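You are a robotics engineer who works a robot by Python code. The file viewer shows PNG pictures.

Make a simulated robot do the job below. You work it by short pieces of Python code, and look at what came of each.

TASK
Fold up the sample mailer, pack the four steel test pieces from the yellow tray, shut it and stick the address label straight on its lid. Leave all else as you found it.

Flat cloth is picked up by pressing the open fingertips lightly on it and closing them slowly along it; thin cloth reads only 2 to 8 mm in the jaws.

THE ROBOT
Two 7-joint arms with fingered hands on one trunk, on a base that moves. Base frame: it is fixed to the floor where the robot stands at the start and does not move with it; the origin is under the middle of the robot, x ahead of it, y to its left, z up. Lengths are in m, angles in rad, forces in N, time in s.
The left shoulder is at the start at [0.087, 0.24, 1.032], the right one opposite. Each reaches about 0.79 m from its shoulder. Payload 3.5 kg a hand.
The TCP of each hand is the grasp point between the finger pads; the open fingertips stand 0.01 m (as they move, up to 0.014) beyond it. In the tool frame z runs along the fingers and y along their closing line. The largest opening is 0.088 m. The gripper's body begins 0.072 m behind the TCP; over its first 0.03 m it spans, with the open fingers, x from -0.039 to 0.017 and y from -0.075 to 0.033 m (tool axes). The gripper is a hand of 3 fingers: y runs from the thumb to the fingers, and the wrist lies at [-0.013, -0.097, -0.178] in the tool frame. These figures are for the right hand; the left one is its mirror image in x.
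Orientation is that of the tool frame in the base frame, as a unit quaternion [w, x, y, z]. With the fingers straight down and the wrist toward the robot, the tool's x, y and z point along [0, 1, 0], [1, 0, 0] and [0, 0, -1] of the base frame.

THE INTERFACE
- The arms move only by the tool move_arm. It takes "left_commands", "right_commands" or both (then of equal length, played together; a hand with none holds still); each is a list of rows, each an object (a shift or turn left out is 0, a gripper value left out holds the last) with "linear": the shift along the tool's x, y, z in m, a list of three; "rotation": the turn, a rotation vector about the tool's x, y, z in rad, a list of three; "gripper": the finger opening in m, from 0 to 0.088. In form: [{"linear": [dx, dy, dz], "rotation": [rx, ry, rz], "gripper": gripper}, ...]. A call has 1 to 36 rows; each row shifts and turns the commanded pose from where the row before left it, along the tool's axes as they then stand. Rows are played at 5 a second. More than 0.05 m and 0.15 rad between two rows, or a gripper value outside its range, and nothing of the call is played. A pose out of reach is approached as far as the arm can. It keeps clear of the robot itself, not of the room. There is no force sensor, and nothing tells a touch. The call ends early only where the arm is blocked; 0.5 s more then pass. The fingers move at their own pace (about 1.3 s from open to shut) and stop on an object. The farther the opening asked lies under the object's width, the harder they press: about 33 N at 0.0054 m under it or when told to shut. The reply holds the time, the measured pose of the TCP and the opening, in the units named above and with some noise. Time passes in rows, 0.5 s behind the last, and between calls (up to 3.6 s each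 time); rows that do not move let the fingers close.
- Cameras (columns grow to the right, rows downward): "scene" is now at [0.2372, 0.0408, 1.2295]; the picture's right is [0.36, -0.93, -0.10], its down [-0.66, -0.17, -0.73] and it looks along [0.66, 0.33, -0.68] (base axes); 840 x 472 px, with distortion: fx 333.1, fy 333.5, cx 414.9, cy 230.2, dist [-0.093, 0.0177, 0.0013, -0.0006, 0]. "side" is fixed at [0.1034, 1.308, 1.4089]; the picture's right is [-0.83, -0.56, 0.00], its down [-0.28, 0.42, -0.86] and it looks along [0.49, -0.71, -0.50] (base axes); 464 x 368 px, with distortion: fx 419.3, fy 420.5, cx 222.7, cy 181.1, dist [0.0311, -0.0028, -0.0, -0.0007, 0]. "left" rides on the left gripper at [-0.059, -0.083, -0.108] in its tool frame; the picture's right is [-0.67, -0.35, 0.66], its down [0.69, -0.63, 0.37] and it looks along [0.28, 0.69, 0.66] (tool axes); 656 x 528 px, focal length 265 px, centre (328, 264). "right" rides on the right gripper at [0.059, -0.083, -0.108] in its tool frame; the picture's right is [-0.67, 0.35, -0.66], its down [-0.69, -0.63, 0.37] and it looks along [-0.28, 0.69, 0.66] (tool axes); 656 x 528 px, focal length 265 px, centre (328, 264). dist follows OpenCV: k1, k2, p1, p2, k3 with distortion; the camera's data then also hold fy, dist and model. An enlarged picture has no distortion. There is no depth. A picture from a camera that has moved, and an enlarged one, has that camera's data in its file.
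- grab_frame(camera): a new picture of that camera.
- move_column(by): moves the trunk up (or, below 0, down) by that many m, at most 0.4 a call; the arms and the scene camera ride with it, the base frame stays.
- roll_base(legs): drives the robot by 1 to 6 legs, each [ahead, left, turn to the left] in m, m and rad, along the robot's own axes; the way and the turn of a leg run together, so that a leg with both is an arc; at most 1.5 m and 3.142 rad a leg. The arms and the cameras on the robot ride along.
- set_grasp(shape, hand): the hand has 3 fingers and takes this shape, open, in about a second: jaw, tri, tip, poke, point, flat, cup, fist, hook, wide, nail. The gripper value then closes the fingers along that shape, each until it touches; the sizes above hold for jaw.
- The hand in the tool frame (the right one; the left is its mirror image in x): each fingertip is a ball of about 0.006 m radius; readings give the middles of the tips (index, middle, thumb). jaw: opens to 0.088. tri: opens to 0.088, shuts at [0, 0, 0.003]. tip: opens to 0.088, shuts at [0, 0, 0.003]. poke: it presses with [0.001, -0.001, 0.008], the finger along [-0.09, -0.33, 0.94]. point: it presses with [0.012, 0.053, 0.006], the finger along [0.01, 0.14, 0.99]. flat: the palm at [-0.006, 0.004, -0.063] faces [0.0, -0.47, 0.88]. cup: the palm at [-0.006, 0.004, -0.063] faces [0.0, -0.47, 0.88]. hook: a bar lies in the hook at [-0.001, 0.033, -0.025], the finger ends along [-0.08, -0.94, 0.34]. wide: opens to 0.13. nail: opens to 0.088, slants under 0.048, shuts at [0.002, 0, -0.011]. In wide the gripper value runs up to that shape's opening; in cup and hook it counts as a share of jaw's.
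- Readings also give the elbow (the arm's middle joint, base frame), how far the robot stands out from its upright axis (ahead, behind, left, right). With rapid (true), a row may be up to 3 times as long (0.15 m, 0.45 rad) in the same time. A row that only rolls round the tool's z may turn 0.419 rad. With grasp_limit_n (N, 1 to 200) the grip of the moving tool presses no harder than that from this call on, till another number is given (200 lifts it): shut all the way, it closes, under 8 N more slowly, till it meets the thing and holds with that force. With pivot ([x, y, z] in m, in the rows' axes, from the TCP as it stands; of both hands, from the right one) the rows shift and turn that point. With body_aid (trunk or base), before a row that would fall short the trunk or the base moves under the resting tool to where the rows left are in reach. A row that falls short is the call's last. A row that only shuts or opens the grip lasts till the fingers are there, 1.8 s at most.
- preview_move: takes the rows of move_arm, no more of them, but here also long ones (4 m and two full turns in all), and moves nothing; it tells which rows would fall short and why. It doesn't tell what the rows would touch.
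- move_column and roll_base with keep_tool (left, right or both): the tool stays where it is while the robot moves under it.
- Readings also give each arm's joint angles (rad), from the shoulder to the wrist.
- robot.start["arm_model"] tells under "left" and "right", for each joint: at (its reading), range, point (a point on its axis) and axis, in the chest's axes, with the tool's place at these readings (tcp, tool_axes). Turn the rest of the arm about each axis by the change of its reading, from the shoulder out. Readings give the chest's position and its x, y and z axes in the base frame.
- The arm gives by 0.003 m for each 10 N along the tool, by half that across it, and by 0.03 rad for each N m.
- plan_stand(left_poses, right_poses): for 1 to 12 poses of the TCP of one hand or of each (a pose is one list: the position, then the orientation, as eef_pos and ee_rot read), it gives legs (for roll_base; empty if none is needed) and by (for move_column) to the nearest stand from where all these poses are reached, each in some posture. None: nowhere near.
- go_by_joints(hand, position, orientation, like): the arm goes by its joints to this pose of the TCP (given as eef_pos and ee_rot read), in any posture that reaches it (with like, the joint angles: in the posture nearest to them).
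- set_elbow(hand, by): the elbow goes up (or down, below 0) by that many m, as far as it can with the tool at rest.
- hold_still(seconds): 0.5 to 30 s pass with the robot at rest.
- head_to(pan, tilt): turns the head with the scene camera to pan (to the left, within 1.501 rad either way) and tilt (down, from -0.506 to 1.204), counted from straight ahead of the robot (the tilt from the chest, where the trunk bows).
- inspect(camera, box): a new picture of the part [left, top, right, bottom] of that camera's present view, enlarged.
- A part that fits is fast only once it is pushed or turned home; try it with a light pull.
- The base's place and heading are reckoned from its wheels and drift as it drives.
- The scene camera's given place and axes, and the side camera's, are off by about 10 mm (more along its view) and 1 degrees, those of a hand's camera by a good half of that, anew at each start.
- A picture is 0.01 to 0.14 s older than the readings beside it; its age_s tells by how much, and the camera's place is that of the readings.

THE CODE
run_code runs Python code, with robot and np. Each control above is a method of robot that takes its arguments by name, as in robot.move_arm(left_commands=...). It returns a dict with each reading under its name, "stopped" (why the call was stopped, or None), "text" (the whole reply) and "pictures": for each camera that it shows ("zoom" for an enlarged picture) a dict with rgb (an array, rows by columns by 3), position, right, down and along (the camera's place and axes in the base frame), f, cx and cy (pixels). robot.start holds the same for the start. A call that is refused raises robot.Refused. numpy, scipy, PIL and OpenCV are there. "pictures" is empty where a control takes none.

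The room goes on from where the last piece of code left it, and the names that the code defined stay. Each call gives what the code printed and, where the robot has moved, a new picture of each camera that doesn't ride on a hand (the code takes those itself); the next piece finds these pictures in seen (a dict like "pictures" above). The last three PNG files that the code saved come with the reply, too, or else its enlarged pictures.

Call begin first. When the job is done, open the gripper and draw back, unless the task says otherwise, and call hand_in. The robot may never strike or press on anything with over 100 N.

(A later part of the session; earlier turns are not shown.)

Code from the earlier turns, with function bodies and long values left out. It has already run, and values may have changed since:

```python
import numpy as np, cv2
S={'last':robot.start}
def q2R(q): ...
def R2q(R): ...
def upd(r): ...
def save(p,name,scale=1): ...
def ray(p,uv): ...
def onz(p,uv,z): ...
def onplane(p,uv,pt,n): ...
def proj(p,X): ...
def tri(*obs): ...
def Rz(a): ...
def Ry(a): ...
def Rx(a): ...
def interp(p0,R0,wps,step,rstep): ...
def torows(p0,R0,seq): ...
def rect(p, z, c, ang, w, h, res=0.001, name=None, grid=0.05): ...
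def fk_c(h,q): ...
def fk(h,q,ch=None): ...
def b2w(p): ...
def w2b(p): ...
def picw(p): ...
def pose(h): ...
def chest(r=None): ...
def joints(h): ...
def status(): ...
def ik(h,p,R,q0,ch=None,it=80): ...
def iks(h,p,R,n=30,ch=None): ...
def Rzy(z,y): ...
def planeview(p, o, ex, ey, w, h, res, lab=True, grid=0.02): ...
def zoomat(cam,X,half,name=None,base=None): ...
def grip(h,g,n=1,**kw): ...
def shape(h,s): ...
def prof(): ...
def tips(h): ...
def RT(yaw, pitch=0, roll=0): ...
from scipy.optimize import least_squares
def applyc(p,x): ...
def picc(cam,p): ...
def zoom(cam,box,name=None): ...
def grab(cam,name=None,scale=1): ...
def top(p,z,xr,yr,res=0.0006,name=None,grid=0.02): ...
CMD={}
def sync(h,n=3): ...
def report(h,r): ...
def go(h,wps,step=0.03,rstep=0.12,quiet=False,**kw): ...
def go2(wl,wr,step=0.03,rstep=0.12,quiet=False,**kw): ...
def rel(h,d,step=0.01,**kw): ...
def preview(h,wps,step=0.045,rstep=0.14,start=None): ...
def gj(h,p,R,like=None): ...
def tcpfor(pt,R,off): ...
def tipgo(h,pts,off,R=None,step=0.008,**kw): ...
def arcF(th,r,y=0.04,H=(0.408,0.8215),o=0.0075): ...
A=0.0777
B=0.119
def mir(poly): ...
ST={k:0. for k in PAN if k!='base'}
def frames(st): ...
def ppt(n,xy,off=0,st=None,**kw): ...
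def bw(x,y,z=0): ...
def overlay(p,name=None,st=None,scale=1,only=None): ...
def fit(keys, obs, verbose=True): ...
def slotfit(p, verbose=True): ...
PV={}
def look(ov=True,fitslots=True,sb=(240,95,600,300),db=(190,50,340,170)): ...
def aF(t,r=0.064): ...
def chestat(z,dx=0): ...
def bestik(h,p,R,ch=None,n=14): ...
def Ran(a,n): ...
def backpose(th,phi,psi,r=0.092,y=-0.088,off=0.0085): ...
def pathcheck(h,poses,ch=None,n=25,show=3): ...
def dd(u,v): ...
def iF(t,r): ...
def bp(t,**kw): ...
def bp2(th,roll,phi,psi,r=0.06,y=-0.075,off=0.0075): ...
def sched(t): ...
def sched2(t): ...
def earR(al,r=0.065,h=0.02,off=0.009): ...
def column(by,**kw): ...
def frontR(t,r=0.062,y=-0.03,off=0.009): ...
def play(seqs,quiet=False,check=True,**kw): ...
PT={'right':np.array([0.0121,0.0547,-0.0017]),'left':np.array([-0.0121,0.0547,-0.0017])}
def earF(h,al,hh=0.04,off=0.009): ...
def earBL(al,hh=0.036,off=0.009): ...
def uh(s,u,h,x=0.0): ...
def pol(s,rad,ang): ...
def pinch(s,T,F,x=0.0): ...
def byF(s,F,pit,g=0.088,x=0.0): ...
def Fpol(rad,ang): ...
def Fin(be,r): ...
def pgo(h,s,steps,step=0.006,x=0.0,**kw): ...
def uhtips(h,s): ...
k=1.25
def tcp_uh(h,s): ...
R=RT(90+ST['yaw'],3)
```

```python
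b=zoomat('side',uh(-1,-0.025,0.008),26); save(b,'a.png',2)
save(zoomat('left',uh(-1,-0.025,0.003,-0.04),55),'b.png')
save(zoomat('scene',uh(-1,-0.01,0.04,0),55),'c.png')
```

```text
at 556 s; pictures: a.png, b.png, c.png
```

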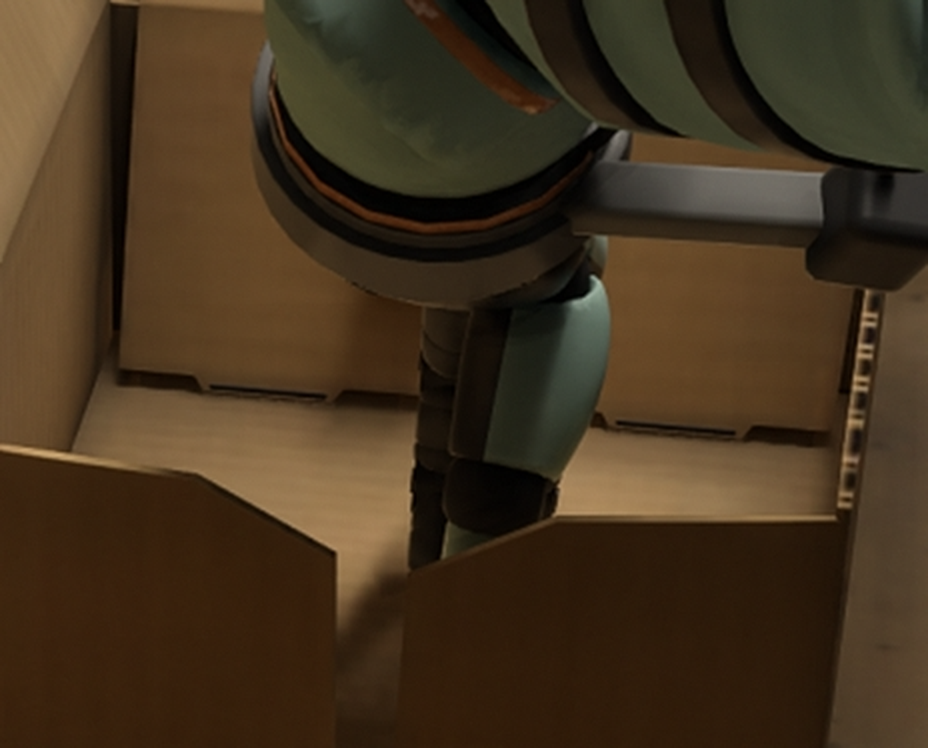

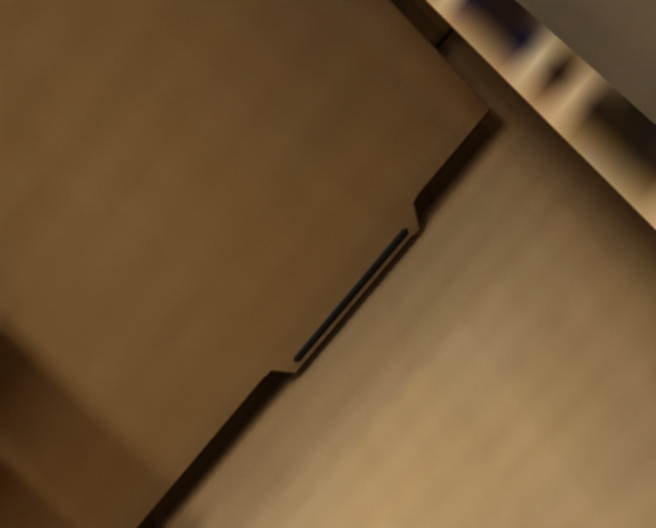

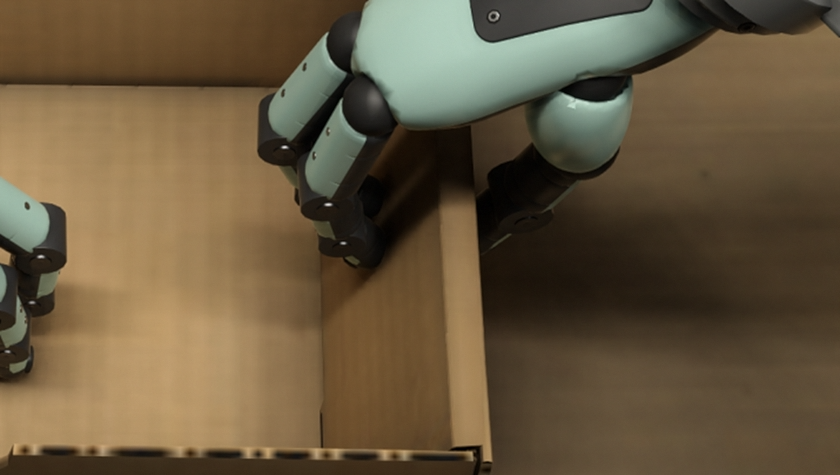

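```python
for i in range(3):
    grip('right',0.0,n=3,grasp_limit_n=200); print(S['last']['right_fingertips'],S['last']['right_gripper_width'],S['last']['t']); report('right',S['last'])
b=zoomat('side',uh(-1,-0.025,0.008),26); save(b,'a.png',2)
save(zoomat('scene',uh(-1,-0.01,0.04,0),55),'c.png')
```

```text
[[0.0006, 0.017, 0.0019], [-0.0089, 0.0177, 0.0019], [-0.0016, -0.009, 0.0015]] 0.0182 556.3
right at [ 0.4418 -0.0897  0.866 ] err [ 0.8 -0.6  1. ] rot 0.5 g 0.0182 t 556.3
[[0.0006, 0.017, 0.0019], [-0.0098, 0.0172, 0.0012], [-0.0017, -0.0088, 0.001]] 0.0179 557.0
right at [ 0.4417 -0.0897  0.8659] err [ 0.6 -0.5  0.9] rot 0.4 g 0.0179 t 557.0
[[0.0006, 0.017, 0.0019], [-0.0098, 0.0172, 0.0012], [-0.0017, -0.0088, 0.001]] 0.0179 557.7
right at [ 0.4417 -0.0897  0.866 ] err [ 0.7 -0.5  1. ] rot 0.4 g 0.0179 t 557.7
at 558 s; pictures: scene, side, a.png, c.png
```

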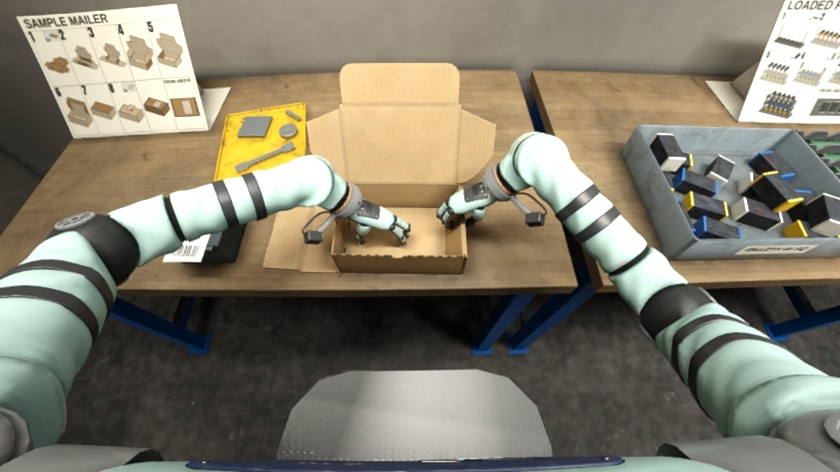

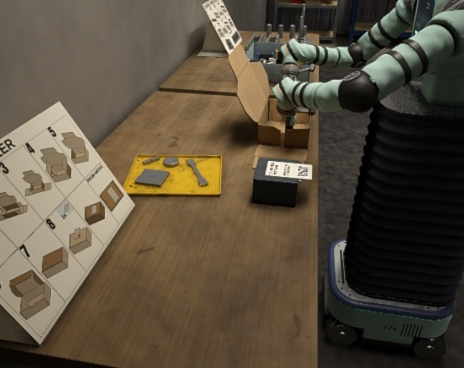

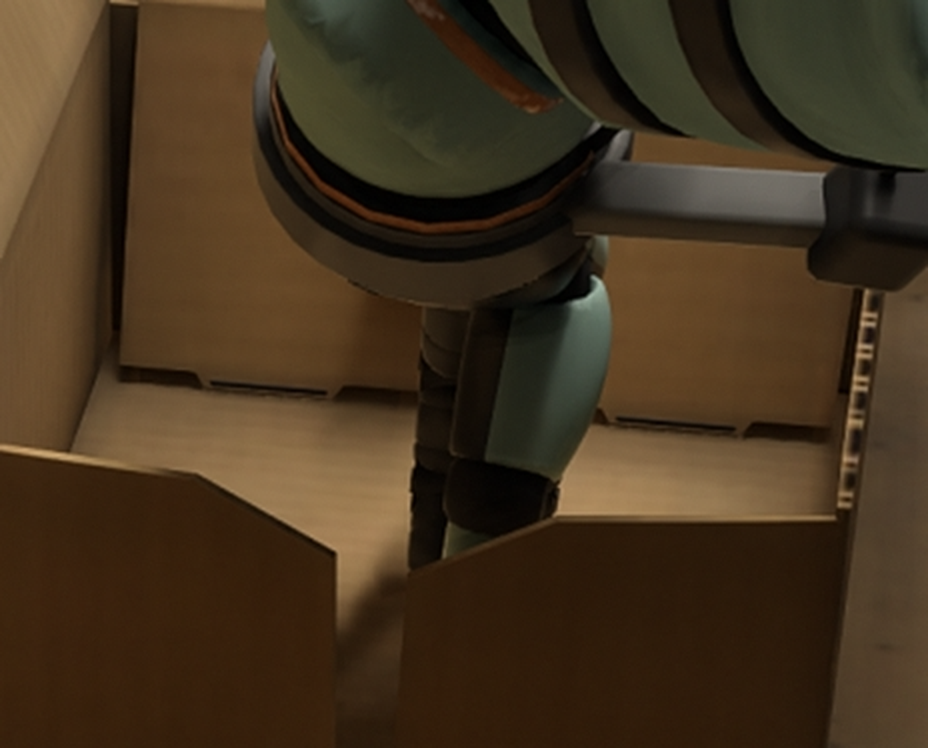

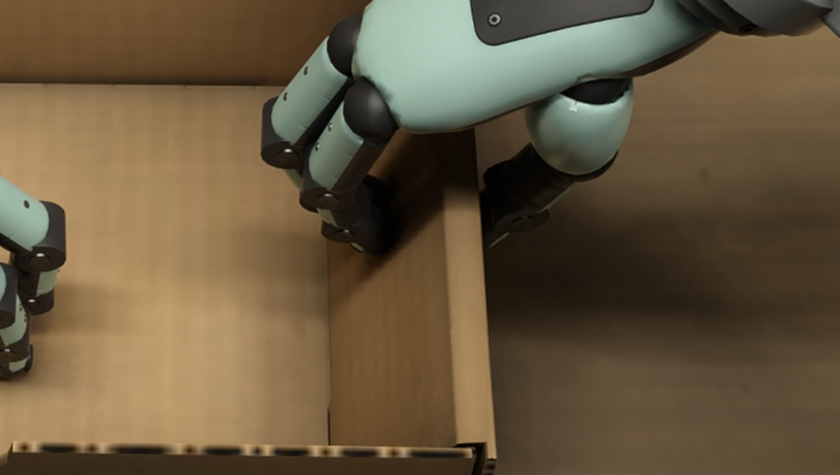

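```python
ST.update(srR=80,siR=84)
b=zoomat('scene',uh(-1,-0.004,0.06,-0.075),22); save(b,'a.png'); 
b2=zoomat('right',uh(-1,-0.004,0.075,-0.075),60); save(b2,'b.png')
b3=zoomat('side',uh(-1,-0.025,0.004,0.04),12); save(np.vstack([overlay(b3,only=['siR','base'],scale=1.5),cv2.resize(b3['rgb'],None,fx=1.5,fy=1.5,interpolation=cv2.INTER_CUBIC)]),'c.png')
```

```text
at 558 s; pictures: a.png, b.png, c.png
```

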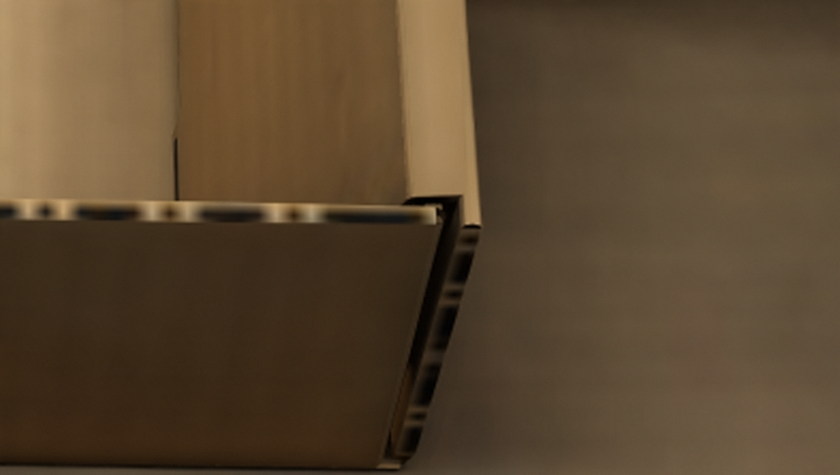

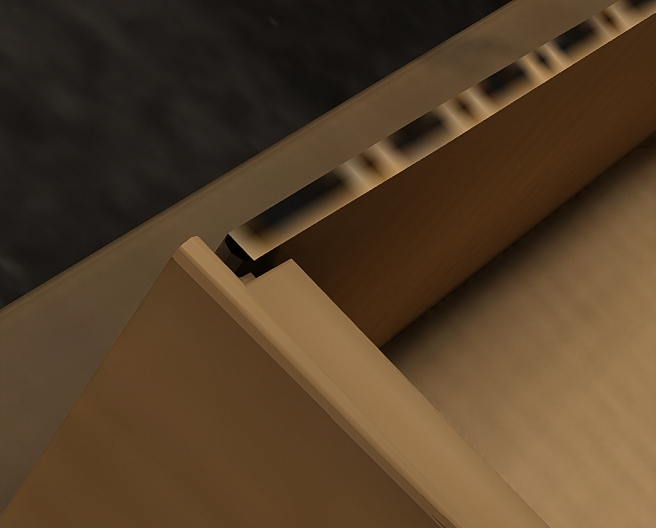

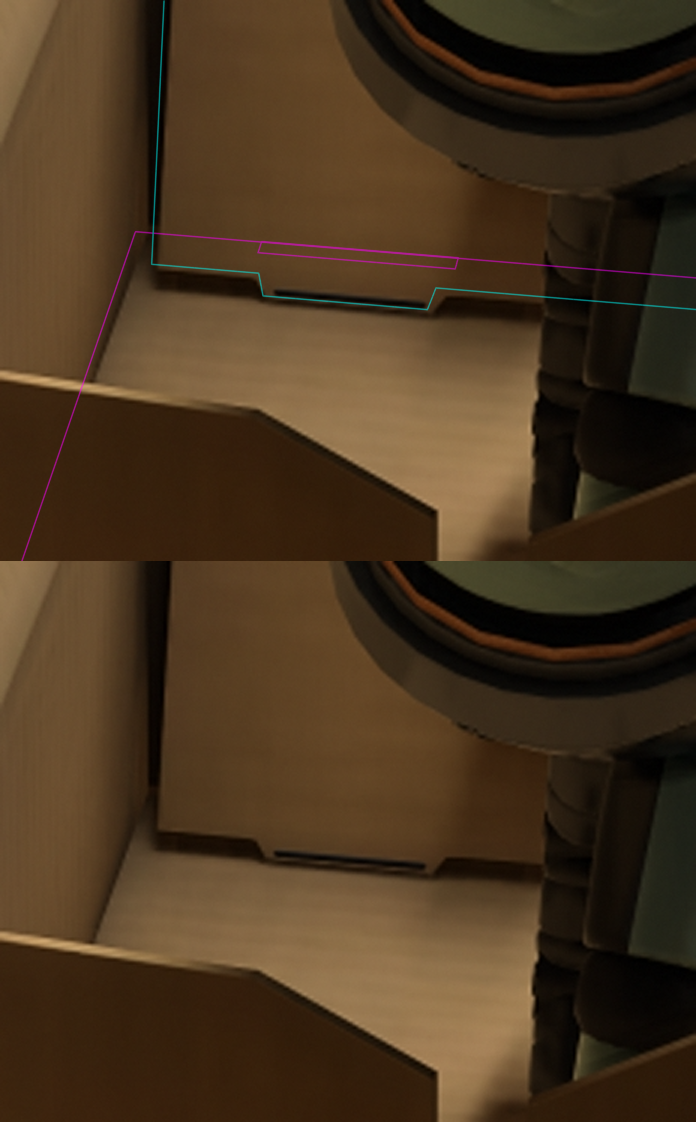

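```python
p,R=CMD['right']; th=np.array([0,-0.011,0.002]); T=p+R@th
for pit in (6,11):
    R2=RT(90+ST['yaw'],pit); go('right',[(T-R2@th,R2)],rstep=0.03); grip('right',0,n=3); print(S['last']['right_fingertips'],S['last']['right_gripper_width'])
b=zoomat('side',uh(-1,-0.025,0.008),26); save(b,'a.png',2)
save(zoomat('scene',uh(-1,-0.01,0.04,0),55),'c.png')
```

```text
right at [ 0.4431 -0.0906  0.8669] err [ 2.1 -1.2  1. ] rot 0.2 g 0.0177 t 558.7
[[0.0032, 0.0174, 0.0029], [-0.0095, 0.0182, 0.0018], [-0.0021, -0.0085, 0.0013]] 0.0177
right at [ 0.4433 -0.0912  0.8665] err [ 2.2 -1.5 -0.4] rot 0.3 g 0.0177 t 560.4
[[0.0025, 0.0154, 0.0021], [-0.0099, 0.0168, 0.0022], [-0.0014, -0.0063, 0.0021]] 0.0176
at 561 s; pictures: scene, side, a.png, c.png
```

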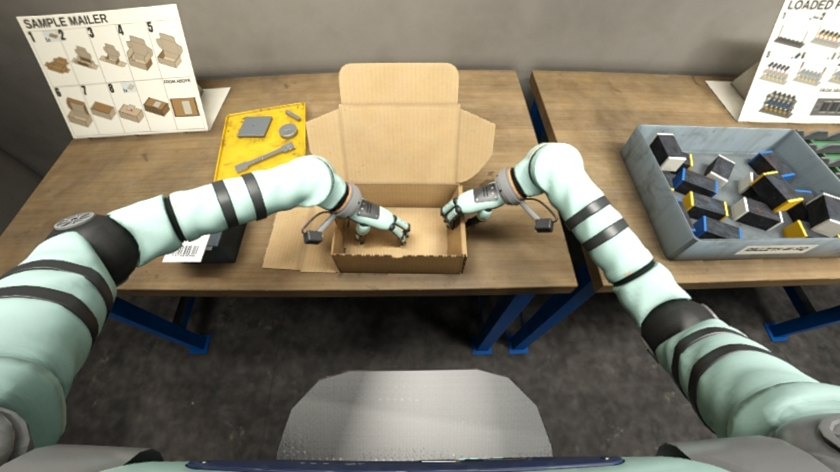

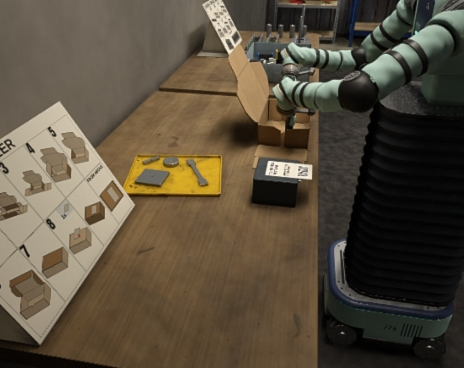

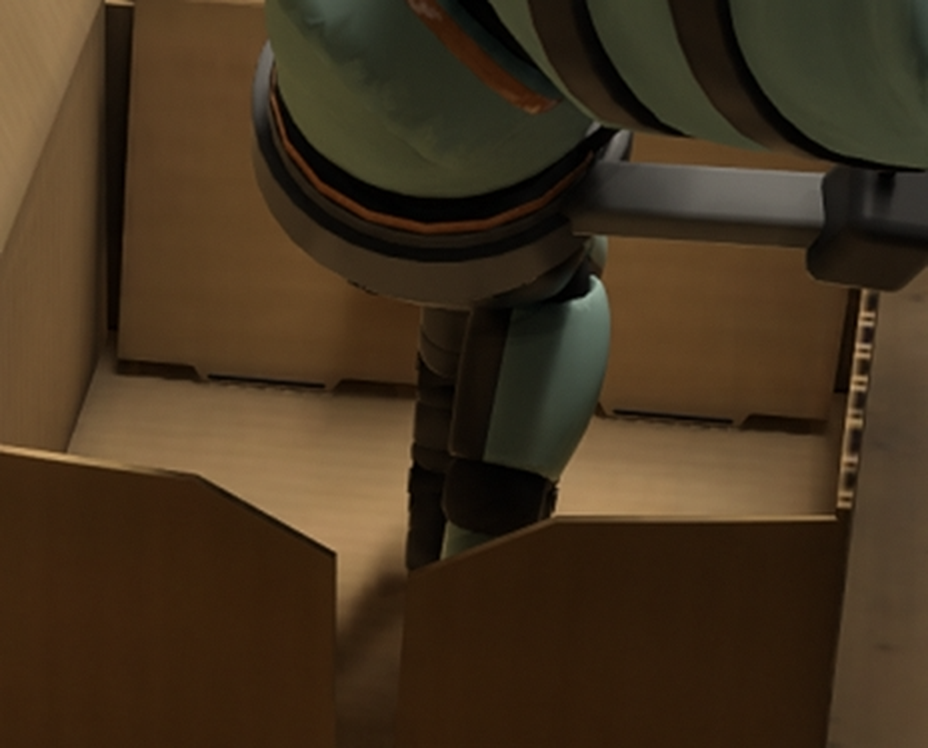

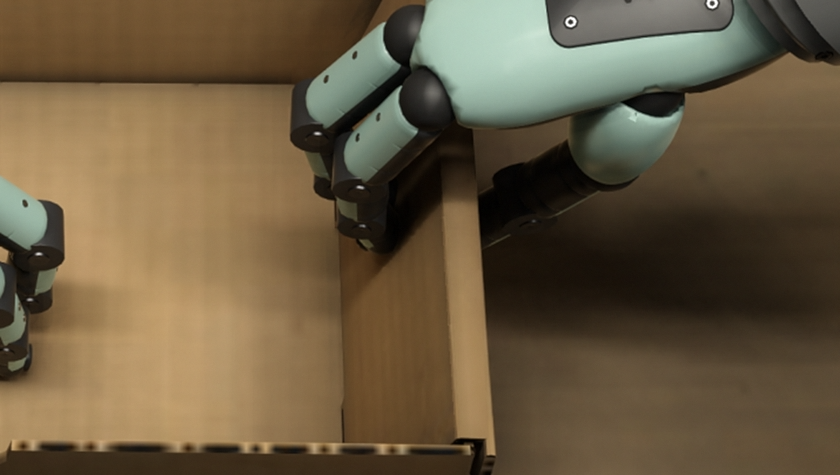

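```python
rel('left',[0,0,0.022],step=0.008)
shape('left','point')
RL=RT(-88+ST['yaw'],3)
go('left',[(tcpfor(uh(-1,-0.075,0.025,-0.041),RL,PT['left']),RL),(tcpfor(uh(-1,-0.042,0.013,-0.041),RL,PT['left']),RL)],step=0.012); print(uhtips('left',-1)[0])
save(zoomat('scene',uh(-1,-0.03,0.04,0),75),'a.png')
for u in (-0.030,-0.024,-0.018):
    tipgo('left',[uh(-1,u,0.013,-0.041)],PT['left'],step=0.003); print(uhtips('left',-1)[0],S['last']['right_gripper_width']); report('right',S['last'])
save(zoomat('scene',uh(-1,-0.03,0.04,0),75),'b.png')
b=zoomat('side',uh(-1,-0.025,0.008),26); save(b,'c.png',2)
```

```text
left at [0.434  0.0622 0.8474] err [-0.4 -1.7 -0.6] rot 0.0 g 0.0727 t 562.4
left at [0.4131 0.0047 0.8318] err [-0.9  0.6  0.4] rot 0.2 g 0.0 t 565.7
[-0.0439  0.0113 -0.041 ]
left at [ 0.4137 -0.0086  0.8312] err [ 0.  -0.7 -0.2] rot 0.3 g 0.0807 t 567.0
[-0.035   0.01   -0.0396] 0.0157
right at [ 0.4437 -0.0917  0.867 ] err [ 2.7 -1.9  0.1] rot 0.2 g 0.0157 t 567.0
left at [ 0.4135 -0.0153  0.8315] err [ 0.  -1.4  0.1] rot 0.3 g 0.0807 t 568.3
[-0.0245  0.0105 -0.0397] 0.0116
right at [ 0.4447 -0.0914  0.8662] err [ 3.7 -1.7 -0.7] rot 0.3 g 0.0116 t 568.3
left at [ 0.4144 -0.0204  0.8306] err [ 1.1 -0.5 -0.8] rot 0.2 g 0.0807 t 569.0
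[-0.0195  0.0095 -0.0386] 0.0117
right at [ 0.4446 -0.0915  0.8661] err [ 3.6 -1.7 -0.8] rot 0.2 g 0.0117 t 569.0
at 569 s; pictures: scene, side, a.png, b.png, c.png
```

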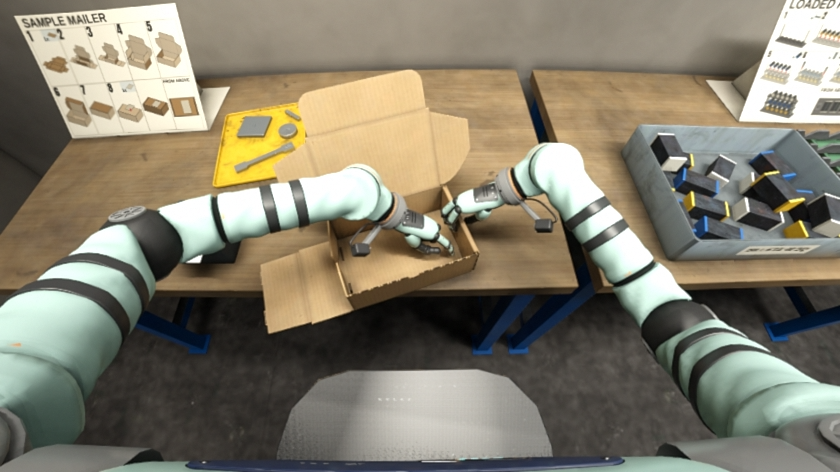

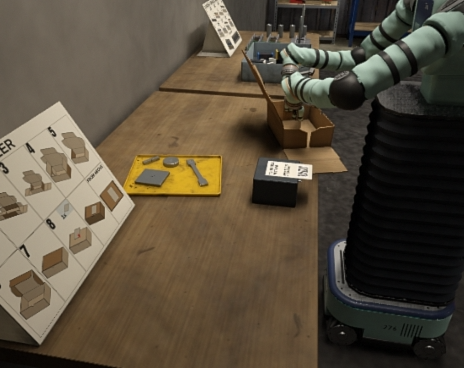

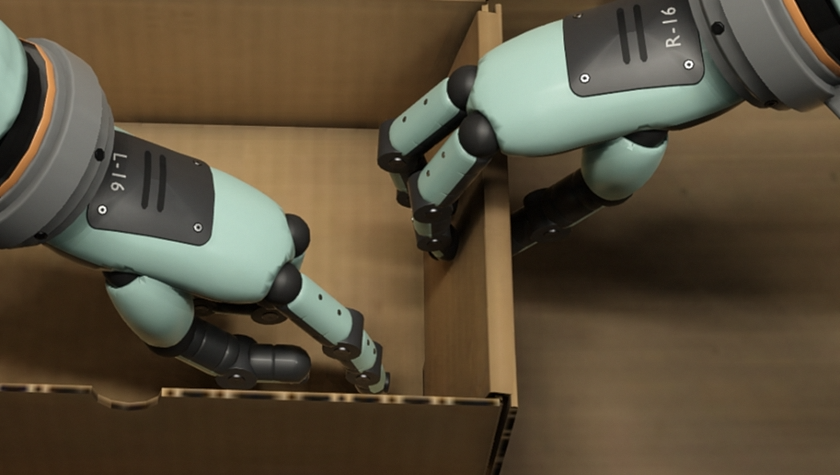

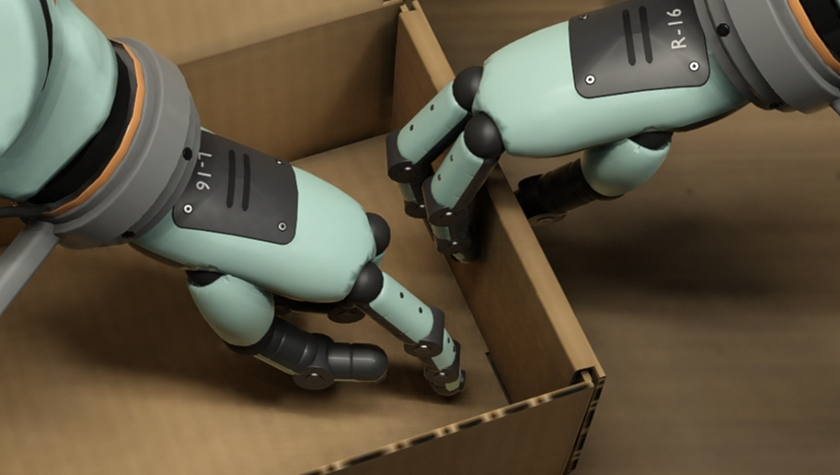

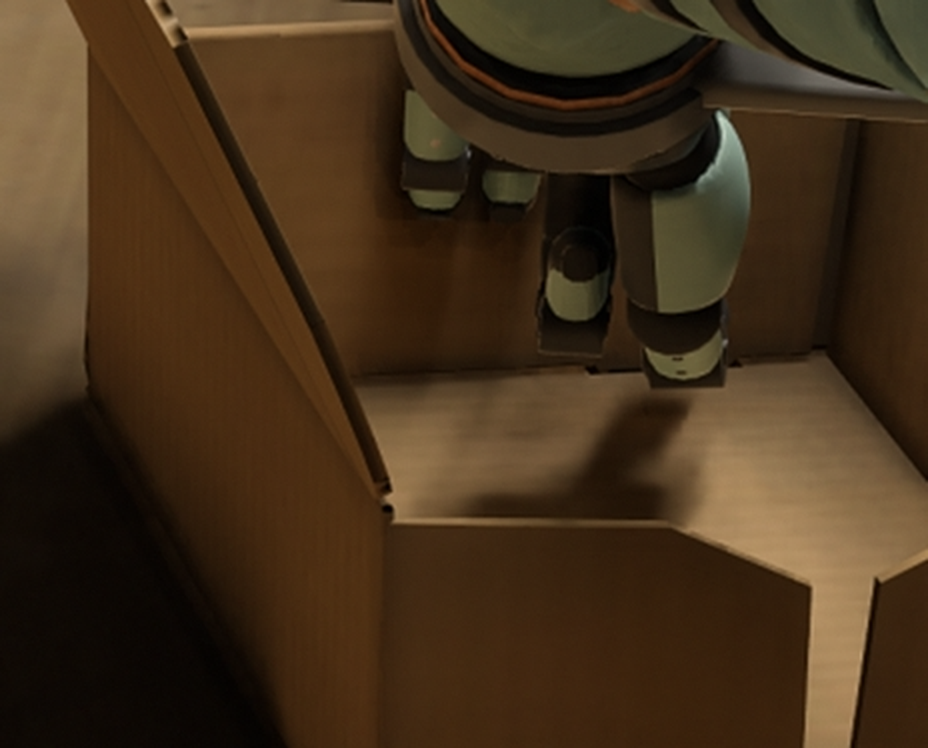

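```python
go('left',[(CMD['left'][0]+[0.012,0.015,0.02],None),(CMD['left'][0]+[0.01,0.03,0.12],None),((0.40,0.22,1.02),RT(-70,0))],step=0.025)
ST.update(srR=90,siR=90,soR=90,feR=90,beR=90,front=90,back=88,x=0.405,y=0.018,yaw=18)
look(sb=(240,130,540,345),db=(230,70,360,190),fitslots=False)
```

```text
left at [0.399  0.2205 1.0173] err [-1.   0.5 -2.7] rot 0.1 g 0.0807 t 573.4
at 573 s; pictures: scene, side, a.png, b.png
```

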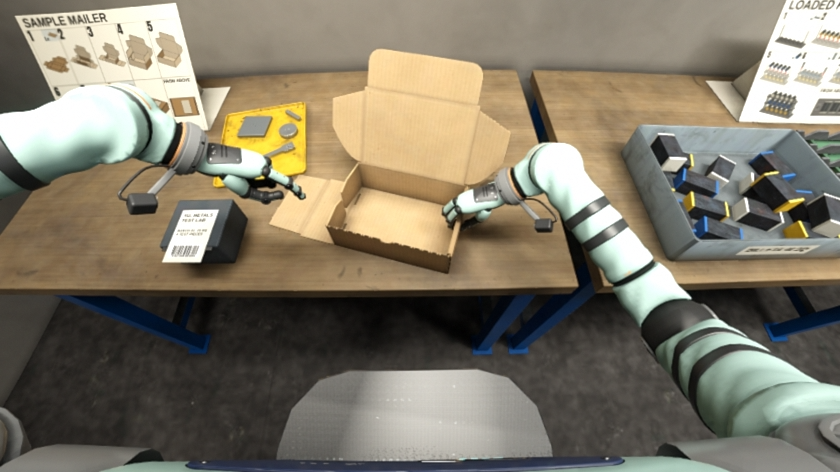

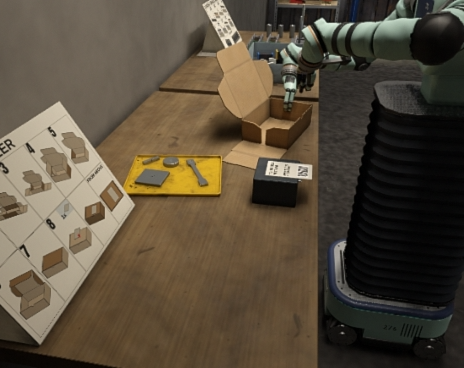

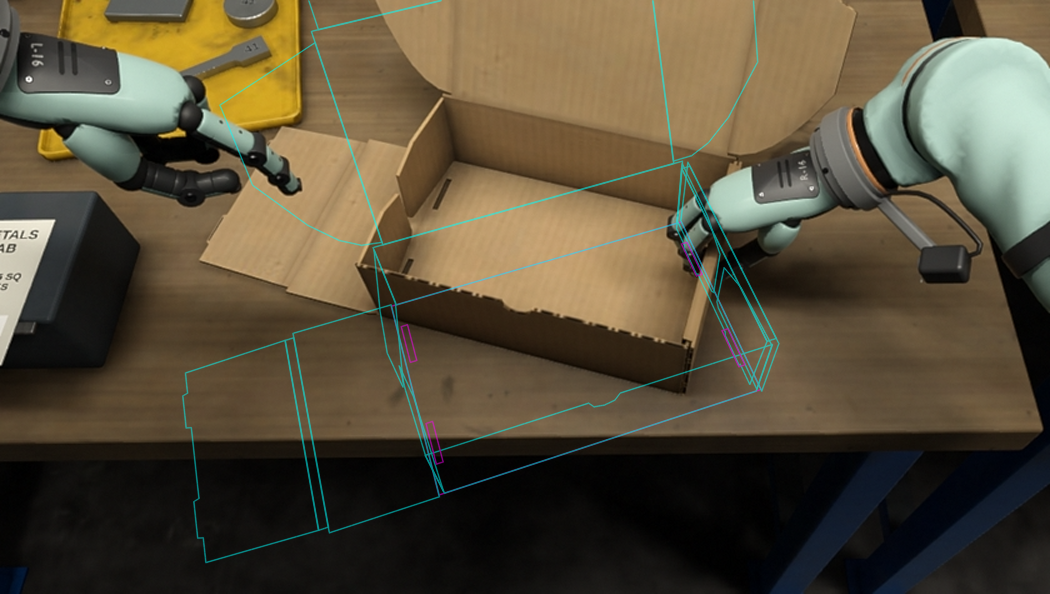

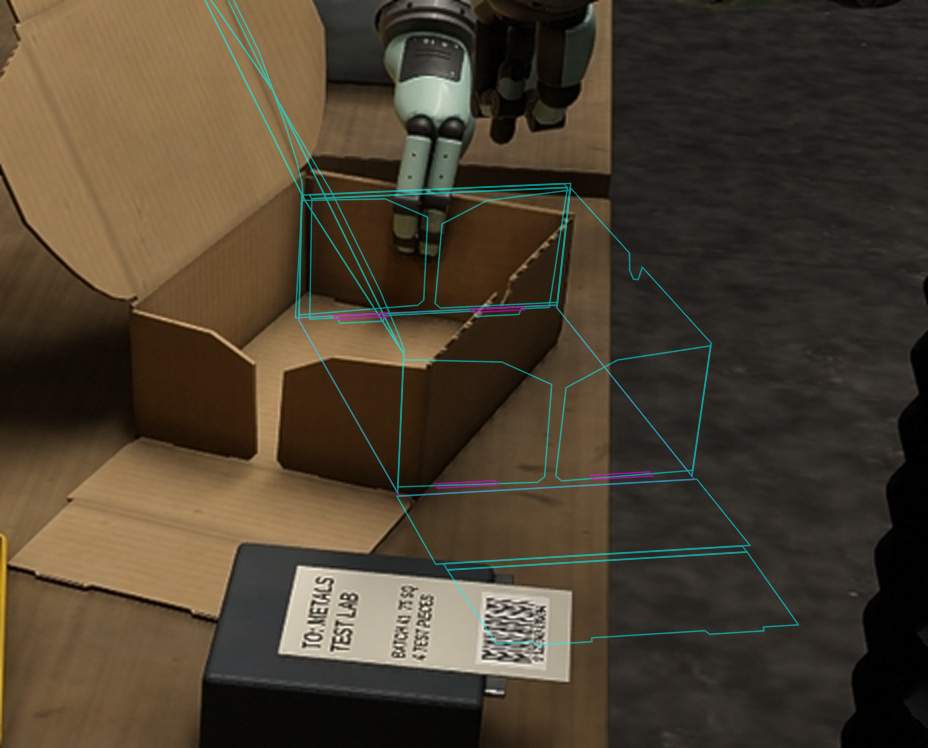

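```python
print(S['last']['right_fingertips'])
grip('right',0.04,n=3); print(S['last']['right_fingertips'])
go('right',[(CMD['right'][0]+[0,0,0.07],None),((0.42,-0.24,1.0),RT(70,0))],step=0.02)
go('left',[((0.36,0.30,1.05),RT(-50,0))])
ST.update(x=0.48,y=0.018,yaw=-17)
a=zoom('scene',(200,90,540,283)); PV['a']=a; save(a,'a.png',1.25)
PV['b']=b=zoom('side',(200,70,330,190)); save(b,'b.png',2)
```

```text
[[0.0017, 0.0145, 0.0018], [-0.0108, 0.0107, -0.0006], [0.003, -0.001, 0.0002]]
[[0.0048, 0.0256, 0.0024], [-0.0094, 0.026, 0.0031], [-0.0003, -0.0263, 0.0017]]
right at [ 0.4214 -0.2424  1.0006] err [ 1.4 -2.4  0.6] rot 0.2 g 0.0402 t 579.0
left at [0.3598 0.2992 1.0473] err [-0.2 -0.8 -2.7] rot 0.2 g 0.0807 t 580.3
at 580 s; pictures: scene, side, a.png, b.png
```

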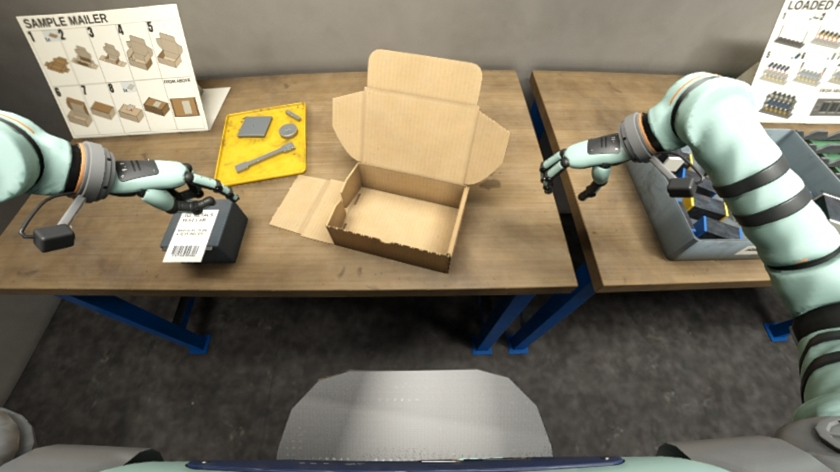

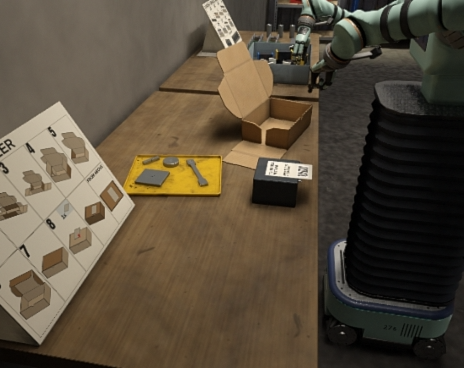

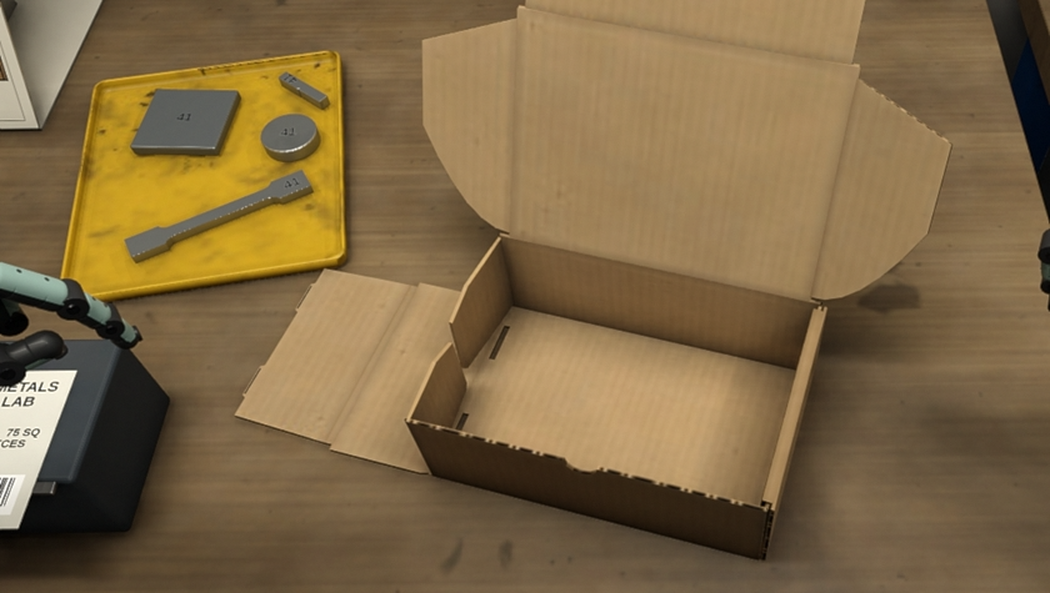

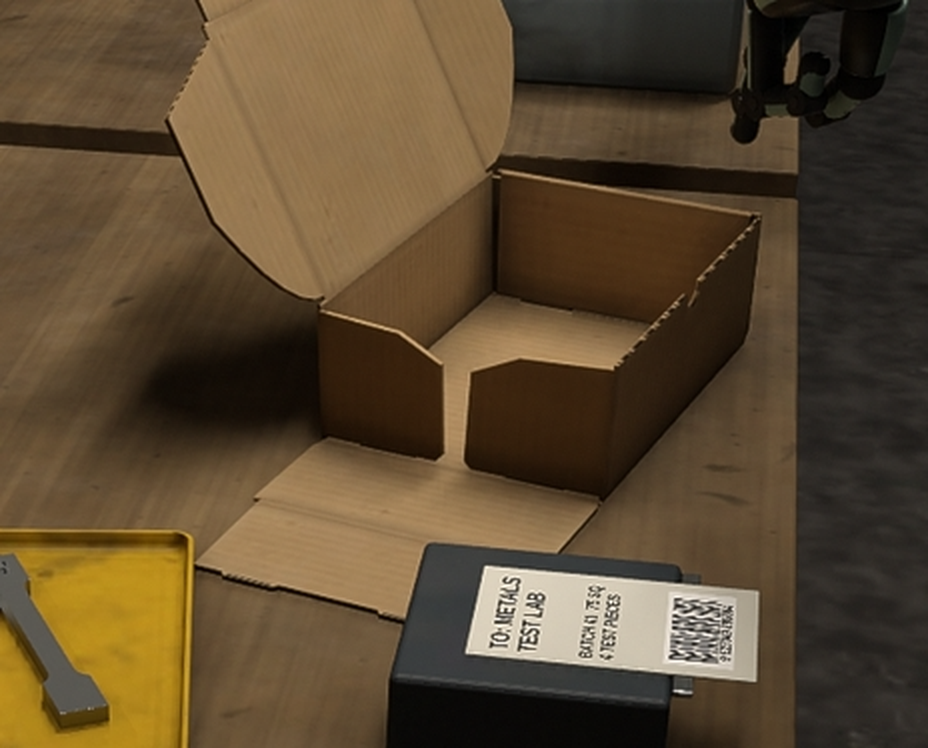

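```python
k=1.25
fit(['x','y','yaw'],[(PV['a'],'siL',(-0.072,0.274,0.0015),(235/k,414/k)),(PV['a'],'siL',(0.072,0.274,0.0015),(325/k,269/k)),(PV['a'],'soL',(-0.079,0.194,0.0015),(330/k,448/k)),(PV['a'],'base',(0.041,0.1131,0.0015),(499.5/k,342.5/k)),(PV['a'],'base',(-0.079,-0.121,-0.0015),(767/k,558/k))])
overlay(PV['a'],'a.png',scale=1.25)
print('tray corner',onz(PV['a'],(345/k,258/k),0.83))
grip('right',0.088)
def inR(d): return bw(0.0,-0.1095+0.006+0.002+d,0.842)
R=RT(5+ST['yaw'],0,-9)
go('right',[(bw(0,-0.08,0.96),R),(inR(0.015),R)],step=0.025); print(tips('right'))
p0=inR(0)
go('right',[(p0,R),(p0+[-0.002,-0.03,0],RT(-5,0,-9)),(p0+[-0.005,-0.06,0],RT(5,0,-9)),((0.437,-0.08-0.1015,0.842),RT(5,0,-9))],step=0.006); print(tips('right'))
go('right',[(CMD['right'][0]+[0,0.015,0.005],None),(CMD['right'][0]+[0,0.02,0.12],None)],step=0.02)
ST.update(x=0.437,y=-0.08,yaw=0)
SB=(300,105,620,285)
PV['a']=a=zoom('scene',SB); overlay(a,'b.png',scale=1.25)
```

```text
{'x': 0.4765, 'y': 0.0272, 'yaw': -16.5256} res mm [-0.1  0.8 -0.8 -1.   0.9  0.3 -0.1 -1.4  0.1  1.1]
tray corner [0.627  0.2512 0.83  ]
right at [ 0.4522 -0.0558  0.8419] err [ 0.3 -0.  -0.1] rot 0.2 g 0.0869 t 585.2
[[ 0.4991 -0.061   0.8383]
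 [ 0.4997 -0.0759  0.84  ]
 [ 0.4038 -0.046   0.8409]]
right at [ 0.4391 -0.1826  0.8418] err [ 2.1 -1.1 -0.2] rot 0.2 g 0.0869 t 590.4
[[ 0.4856 -0.1746  0.8382]
 [ 0.4898 -0.1878  0.8407]
 [ 0.3899 -0.1869  0.8408]]
right at [ 0.4393 -0.1642  0.9625] err [ 2.3 -2.7  0.5] rot 0.2 g 0.087 t 592.3
at 592 s; pictures: scene, side, a.png, b.png
```

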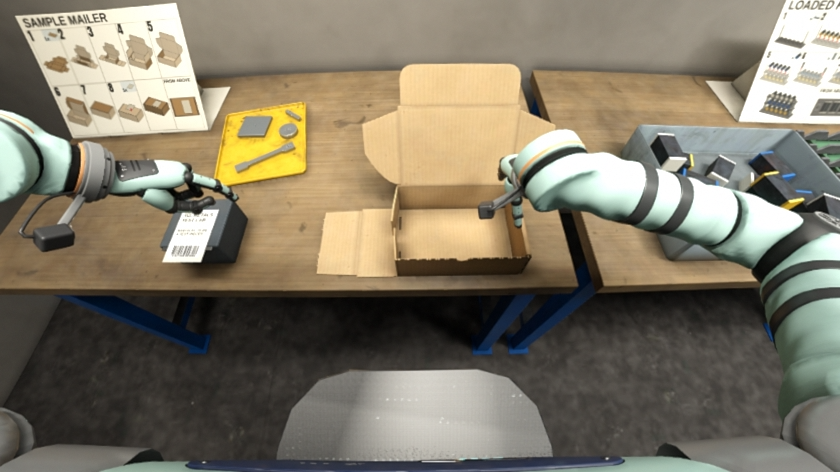

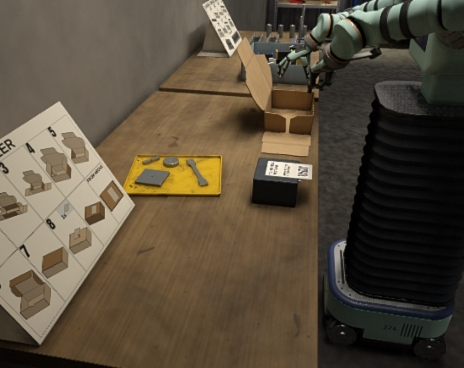

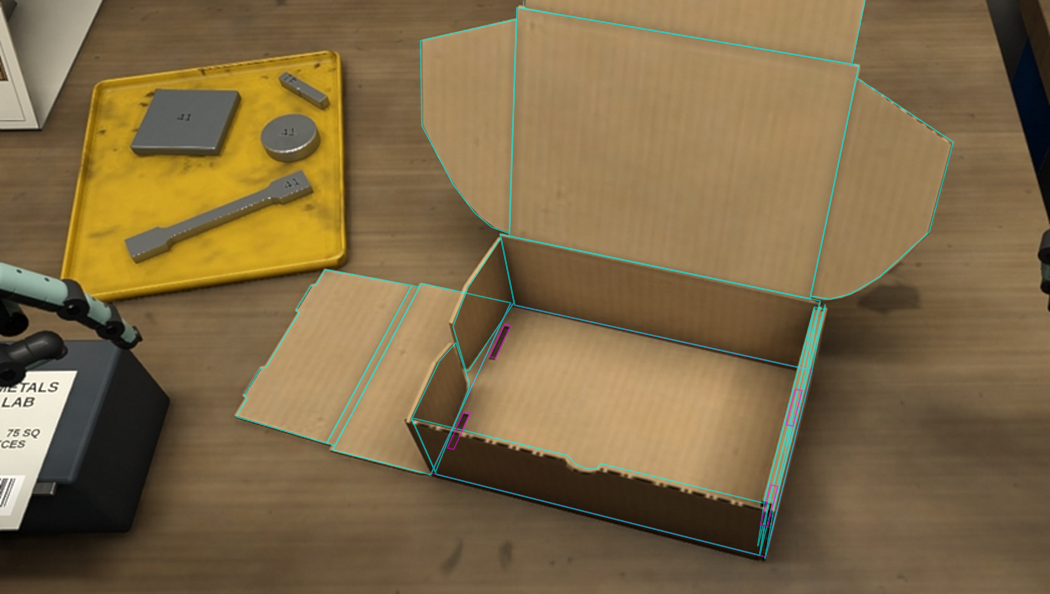

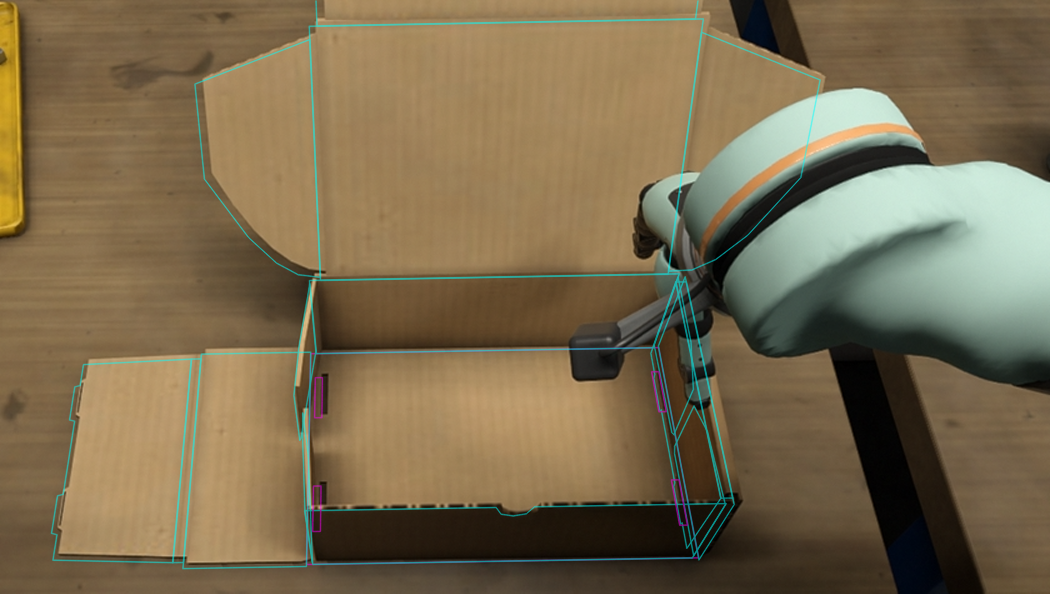

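```python
from scipy.ndimage import map_coordinates, gaussian_filter
def efit(pics,keys,edges,win=(6,3,2),verbose=True):
    # edges: (panel,(x,y,off),(x,y,off)); win in mm
    G=[gaussian_filter(np.log(p['rgb'].astype(float).mean(2)+8),0.9) for p in pics]
    for w in win:
        F=frames(ST); M=[]
        for p,g in zip(pics,G):
            for n,a,b in edges:
                L=np.linalg.norm(np.subtract(a,b)); m=max(3,int(L/0.006))
                for t in (np.arange(m)+0.5)/m:
                    q=np.array(a)+t*(np.array(b)-a); X=F[n][0]@q+F[n][1]; X2=X+F[n][0]@(np.array(b)-a)*0.01
                    u,u2=proj(p,[X,X2]); d=u2-u; nn=np.array([-d[1],d[0]])/np.linalg.norm(d); sc=p['f']/((X-p['position'])@p['along'])/1000
                    if not(5<u[0]<g.shape[1]-5 and 5<u[1]<g.shape[0]-5): continue
                    ss=np.arange(-w*sc,w*sc+.01,0.25); v=map_coordinates(g,[u[1]+ss*nn[1],u[0]+ss*nn[0]],order=1); gr=np.abs(np.gradient(v))*4
                    i=np.argmax(gr)
                    if gr[i]>0.02 and 0<i<len(ss)-1: M.append((p,n,q,u+ss[i]*nn,nn,sc))
        def res(x):
            s=dict(ST); s.update(zip(keys,x)); F=frames(s)
            return [((proj(p,F[n][0]@q+F[n][1])[0]-u)@nn)/sc for p,n,q,u,nn,sc in M]
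        s=least_squares(res,[ST[k] for k in keys],x_scale=[0.001 if k in'xy' else 1 for k in keys],loss='cauchy',f_scale=0.7)
        ST.update(zip(keys,[float(v) for v in s.x]))
    if verbose: print({k:round(ST[k],4) for k in keys},'n',len(M),'med',np.median(np.abs(s.fun)).round(2))
T_=0.0015
E_FLAPL=[('siL',(-.075,.2005,T_),(-.072,.274,T_)),('siL',(.075,.2005,T_),(.072,.274,T_)),('siL',(-.026,.274,T_),(.026,.274,T_)),('siL',(.056,.274,T_),(.072,.274,T_)),('siL',(-.056,.274,T_),(-.072,.274,T_)),('soL',(.079,.13,T_),(.079,.194,T_)),('soL',(-.079,.13,T_),(-.079,.194,T_))]
E_BACK=[('base',(A,-.1,T_),(A,.1,T_))]
RR=RT(88,0,0)
go('right',[(bw(-0.012,-0.045,0.96),RR,0.072)],step=0.025)
a=zoom('scene',SB); efit([a],['x','y','yaw'],E_FLAPL+E_BACK)
RR=RT(88+ST['yaw'],0,0)
go('right',[(bw(-0.012,-0.048,0.843),RR)],step=0.025)
go('right',[(bw(-0.012,-0.048,0.8245),RR)],step=0.005); print(tips('right'))
shape('left','nail'); grip('left',0.04); TL=np.array(S['last']['left_fingertips'][2]); print(TL)
RL=RT(-90+ST['yaw'],7)
P=bw(0.0,0.29,0.845)
go('left',[(tcpfor(P+[0,0,0.1],RL,TL),RL),(tcpfor(P,RL,TL),RL)],step=0.025); print(tips('left'),P)
SL=(280,140,520,276)
a=zoom('scene',SL); efit([a],['x','y','yaw'],E_FLAPL+E_BACK); overlay(a,'a.png',scale=1.25)
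```

```text
right at [ 0.4264 -0.127   0.9605] err [ 1.4 -2.   0.5] rot 0.3 g 0.0729 t 595.2
{'x': 0.4386, 'y': -0.0833, 'yaw': -0.4475} n 91 med 0.18
right at [ 0.429  -0.1308  0.8435] err [2.8 0.4 0.5] rot 0.2 g 0.0729 t 596.6
right at [ 0.4284 -0.1306  0.8303] err [2.1 0.7 5.8] rot 0.8 g 0.0719 t 597.9
[[ 0.425  -0.0886  0.8258]
 [ 0.4395 -0.0896  0.8292]
 [ 0.4268 -0.1748  0.8267]]
[ 0.0002 -0.0271 -0.0113]
left at [0.4403 0.1779 0.835 ] err [-0.2 -0.5 -2.1] rot 0.4 g 0.0403 t 604.5
[[0.4397 0.1545 0.8493]
 [0.4479 0.1857 0.875 ]
 [0.4407 0.2062 0.8427]] [0.4409 0.2067 0.845 ]
{'x': 0.4383, 'y': -0.0835, 'yaw': -0.4791} n 73 med 0.22
at 605 s; pictures: scene, side, a.png
```

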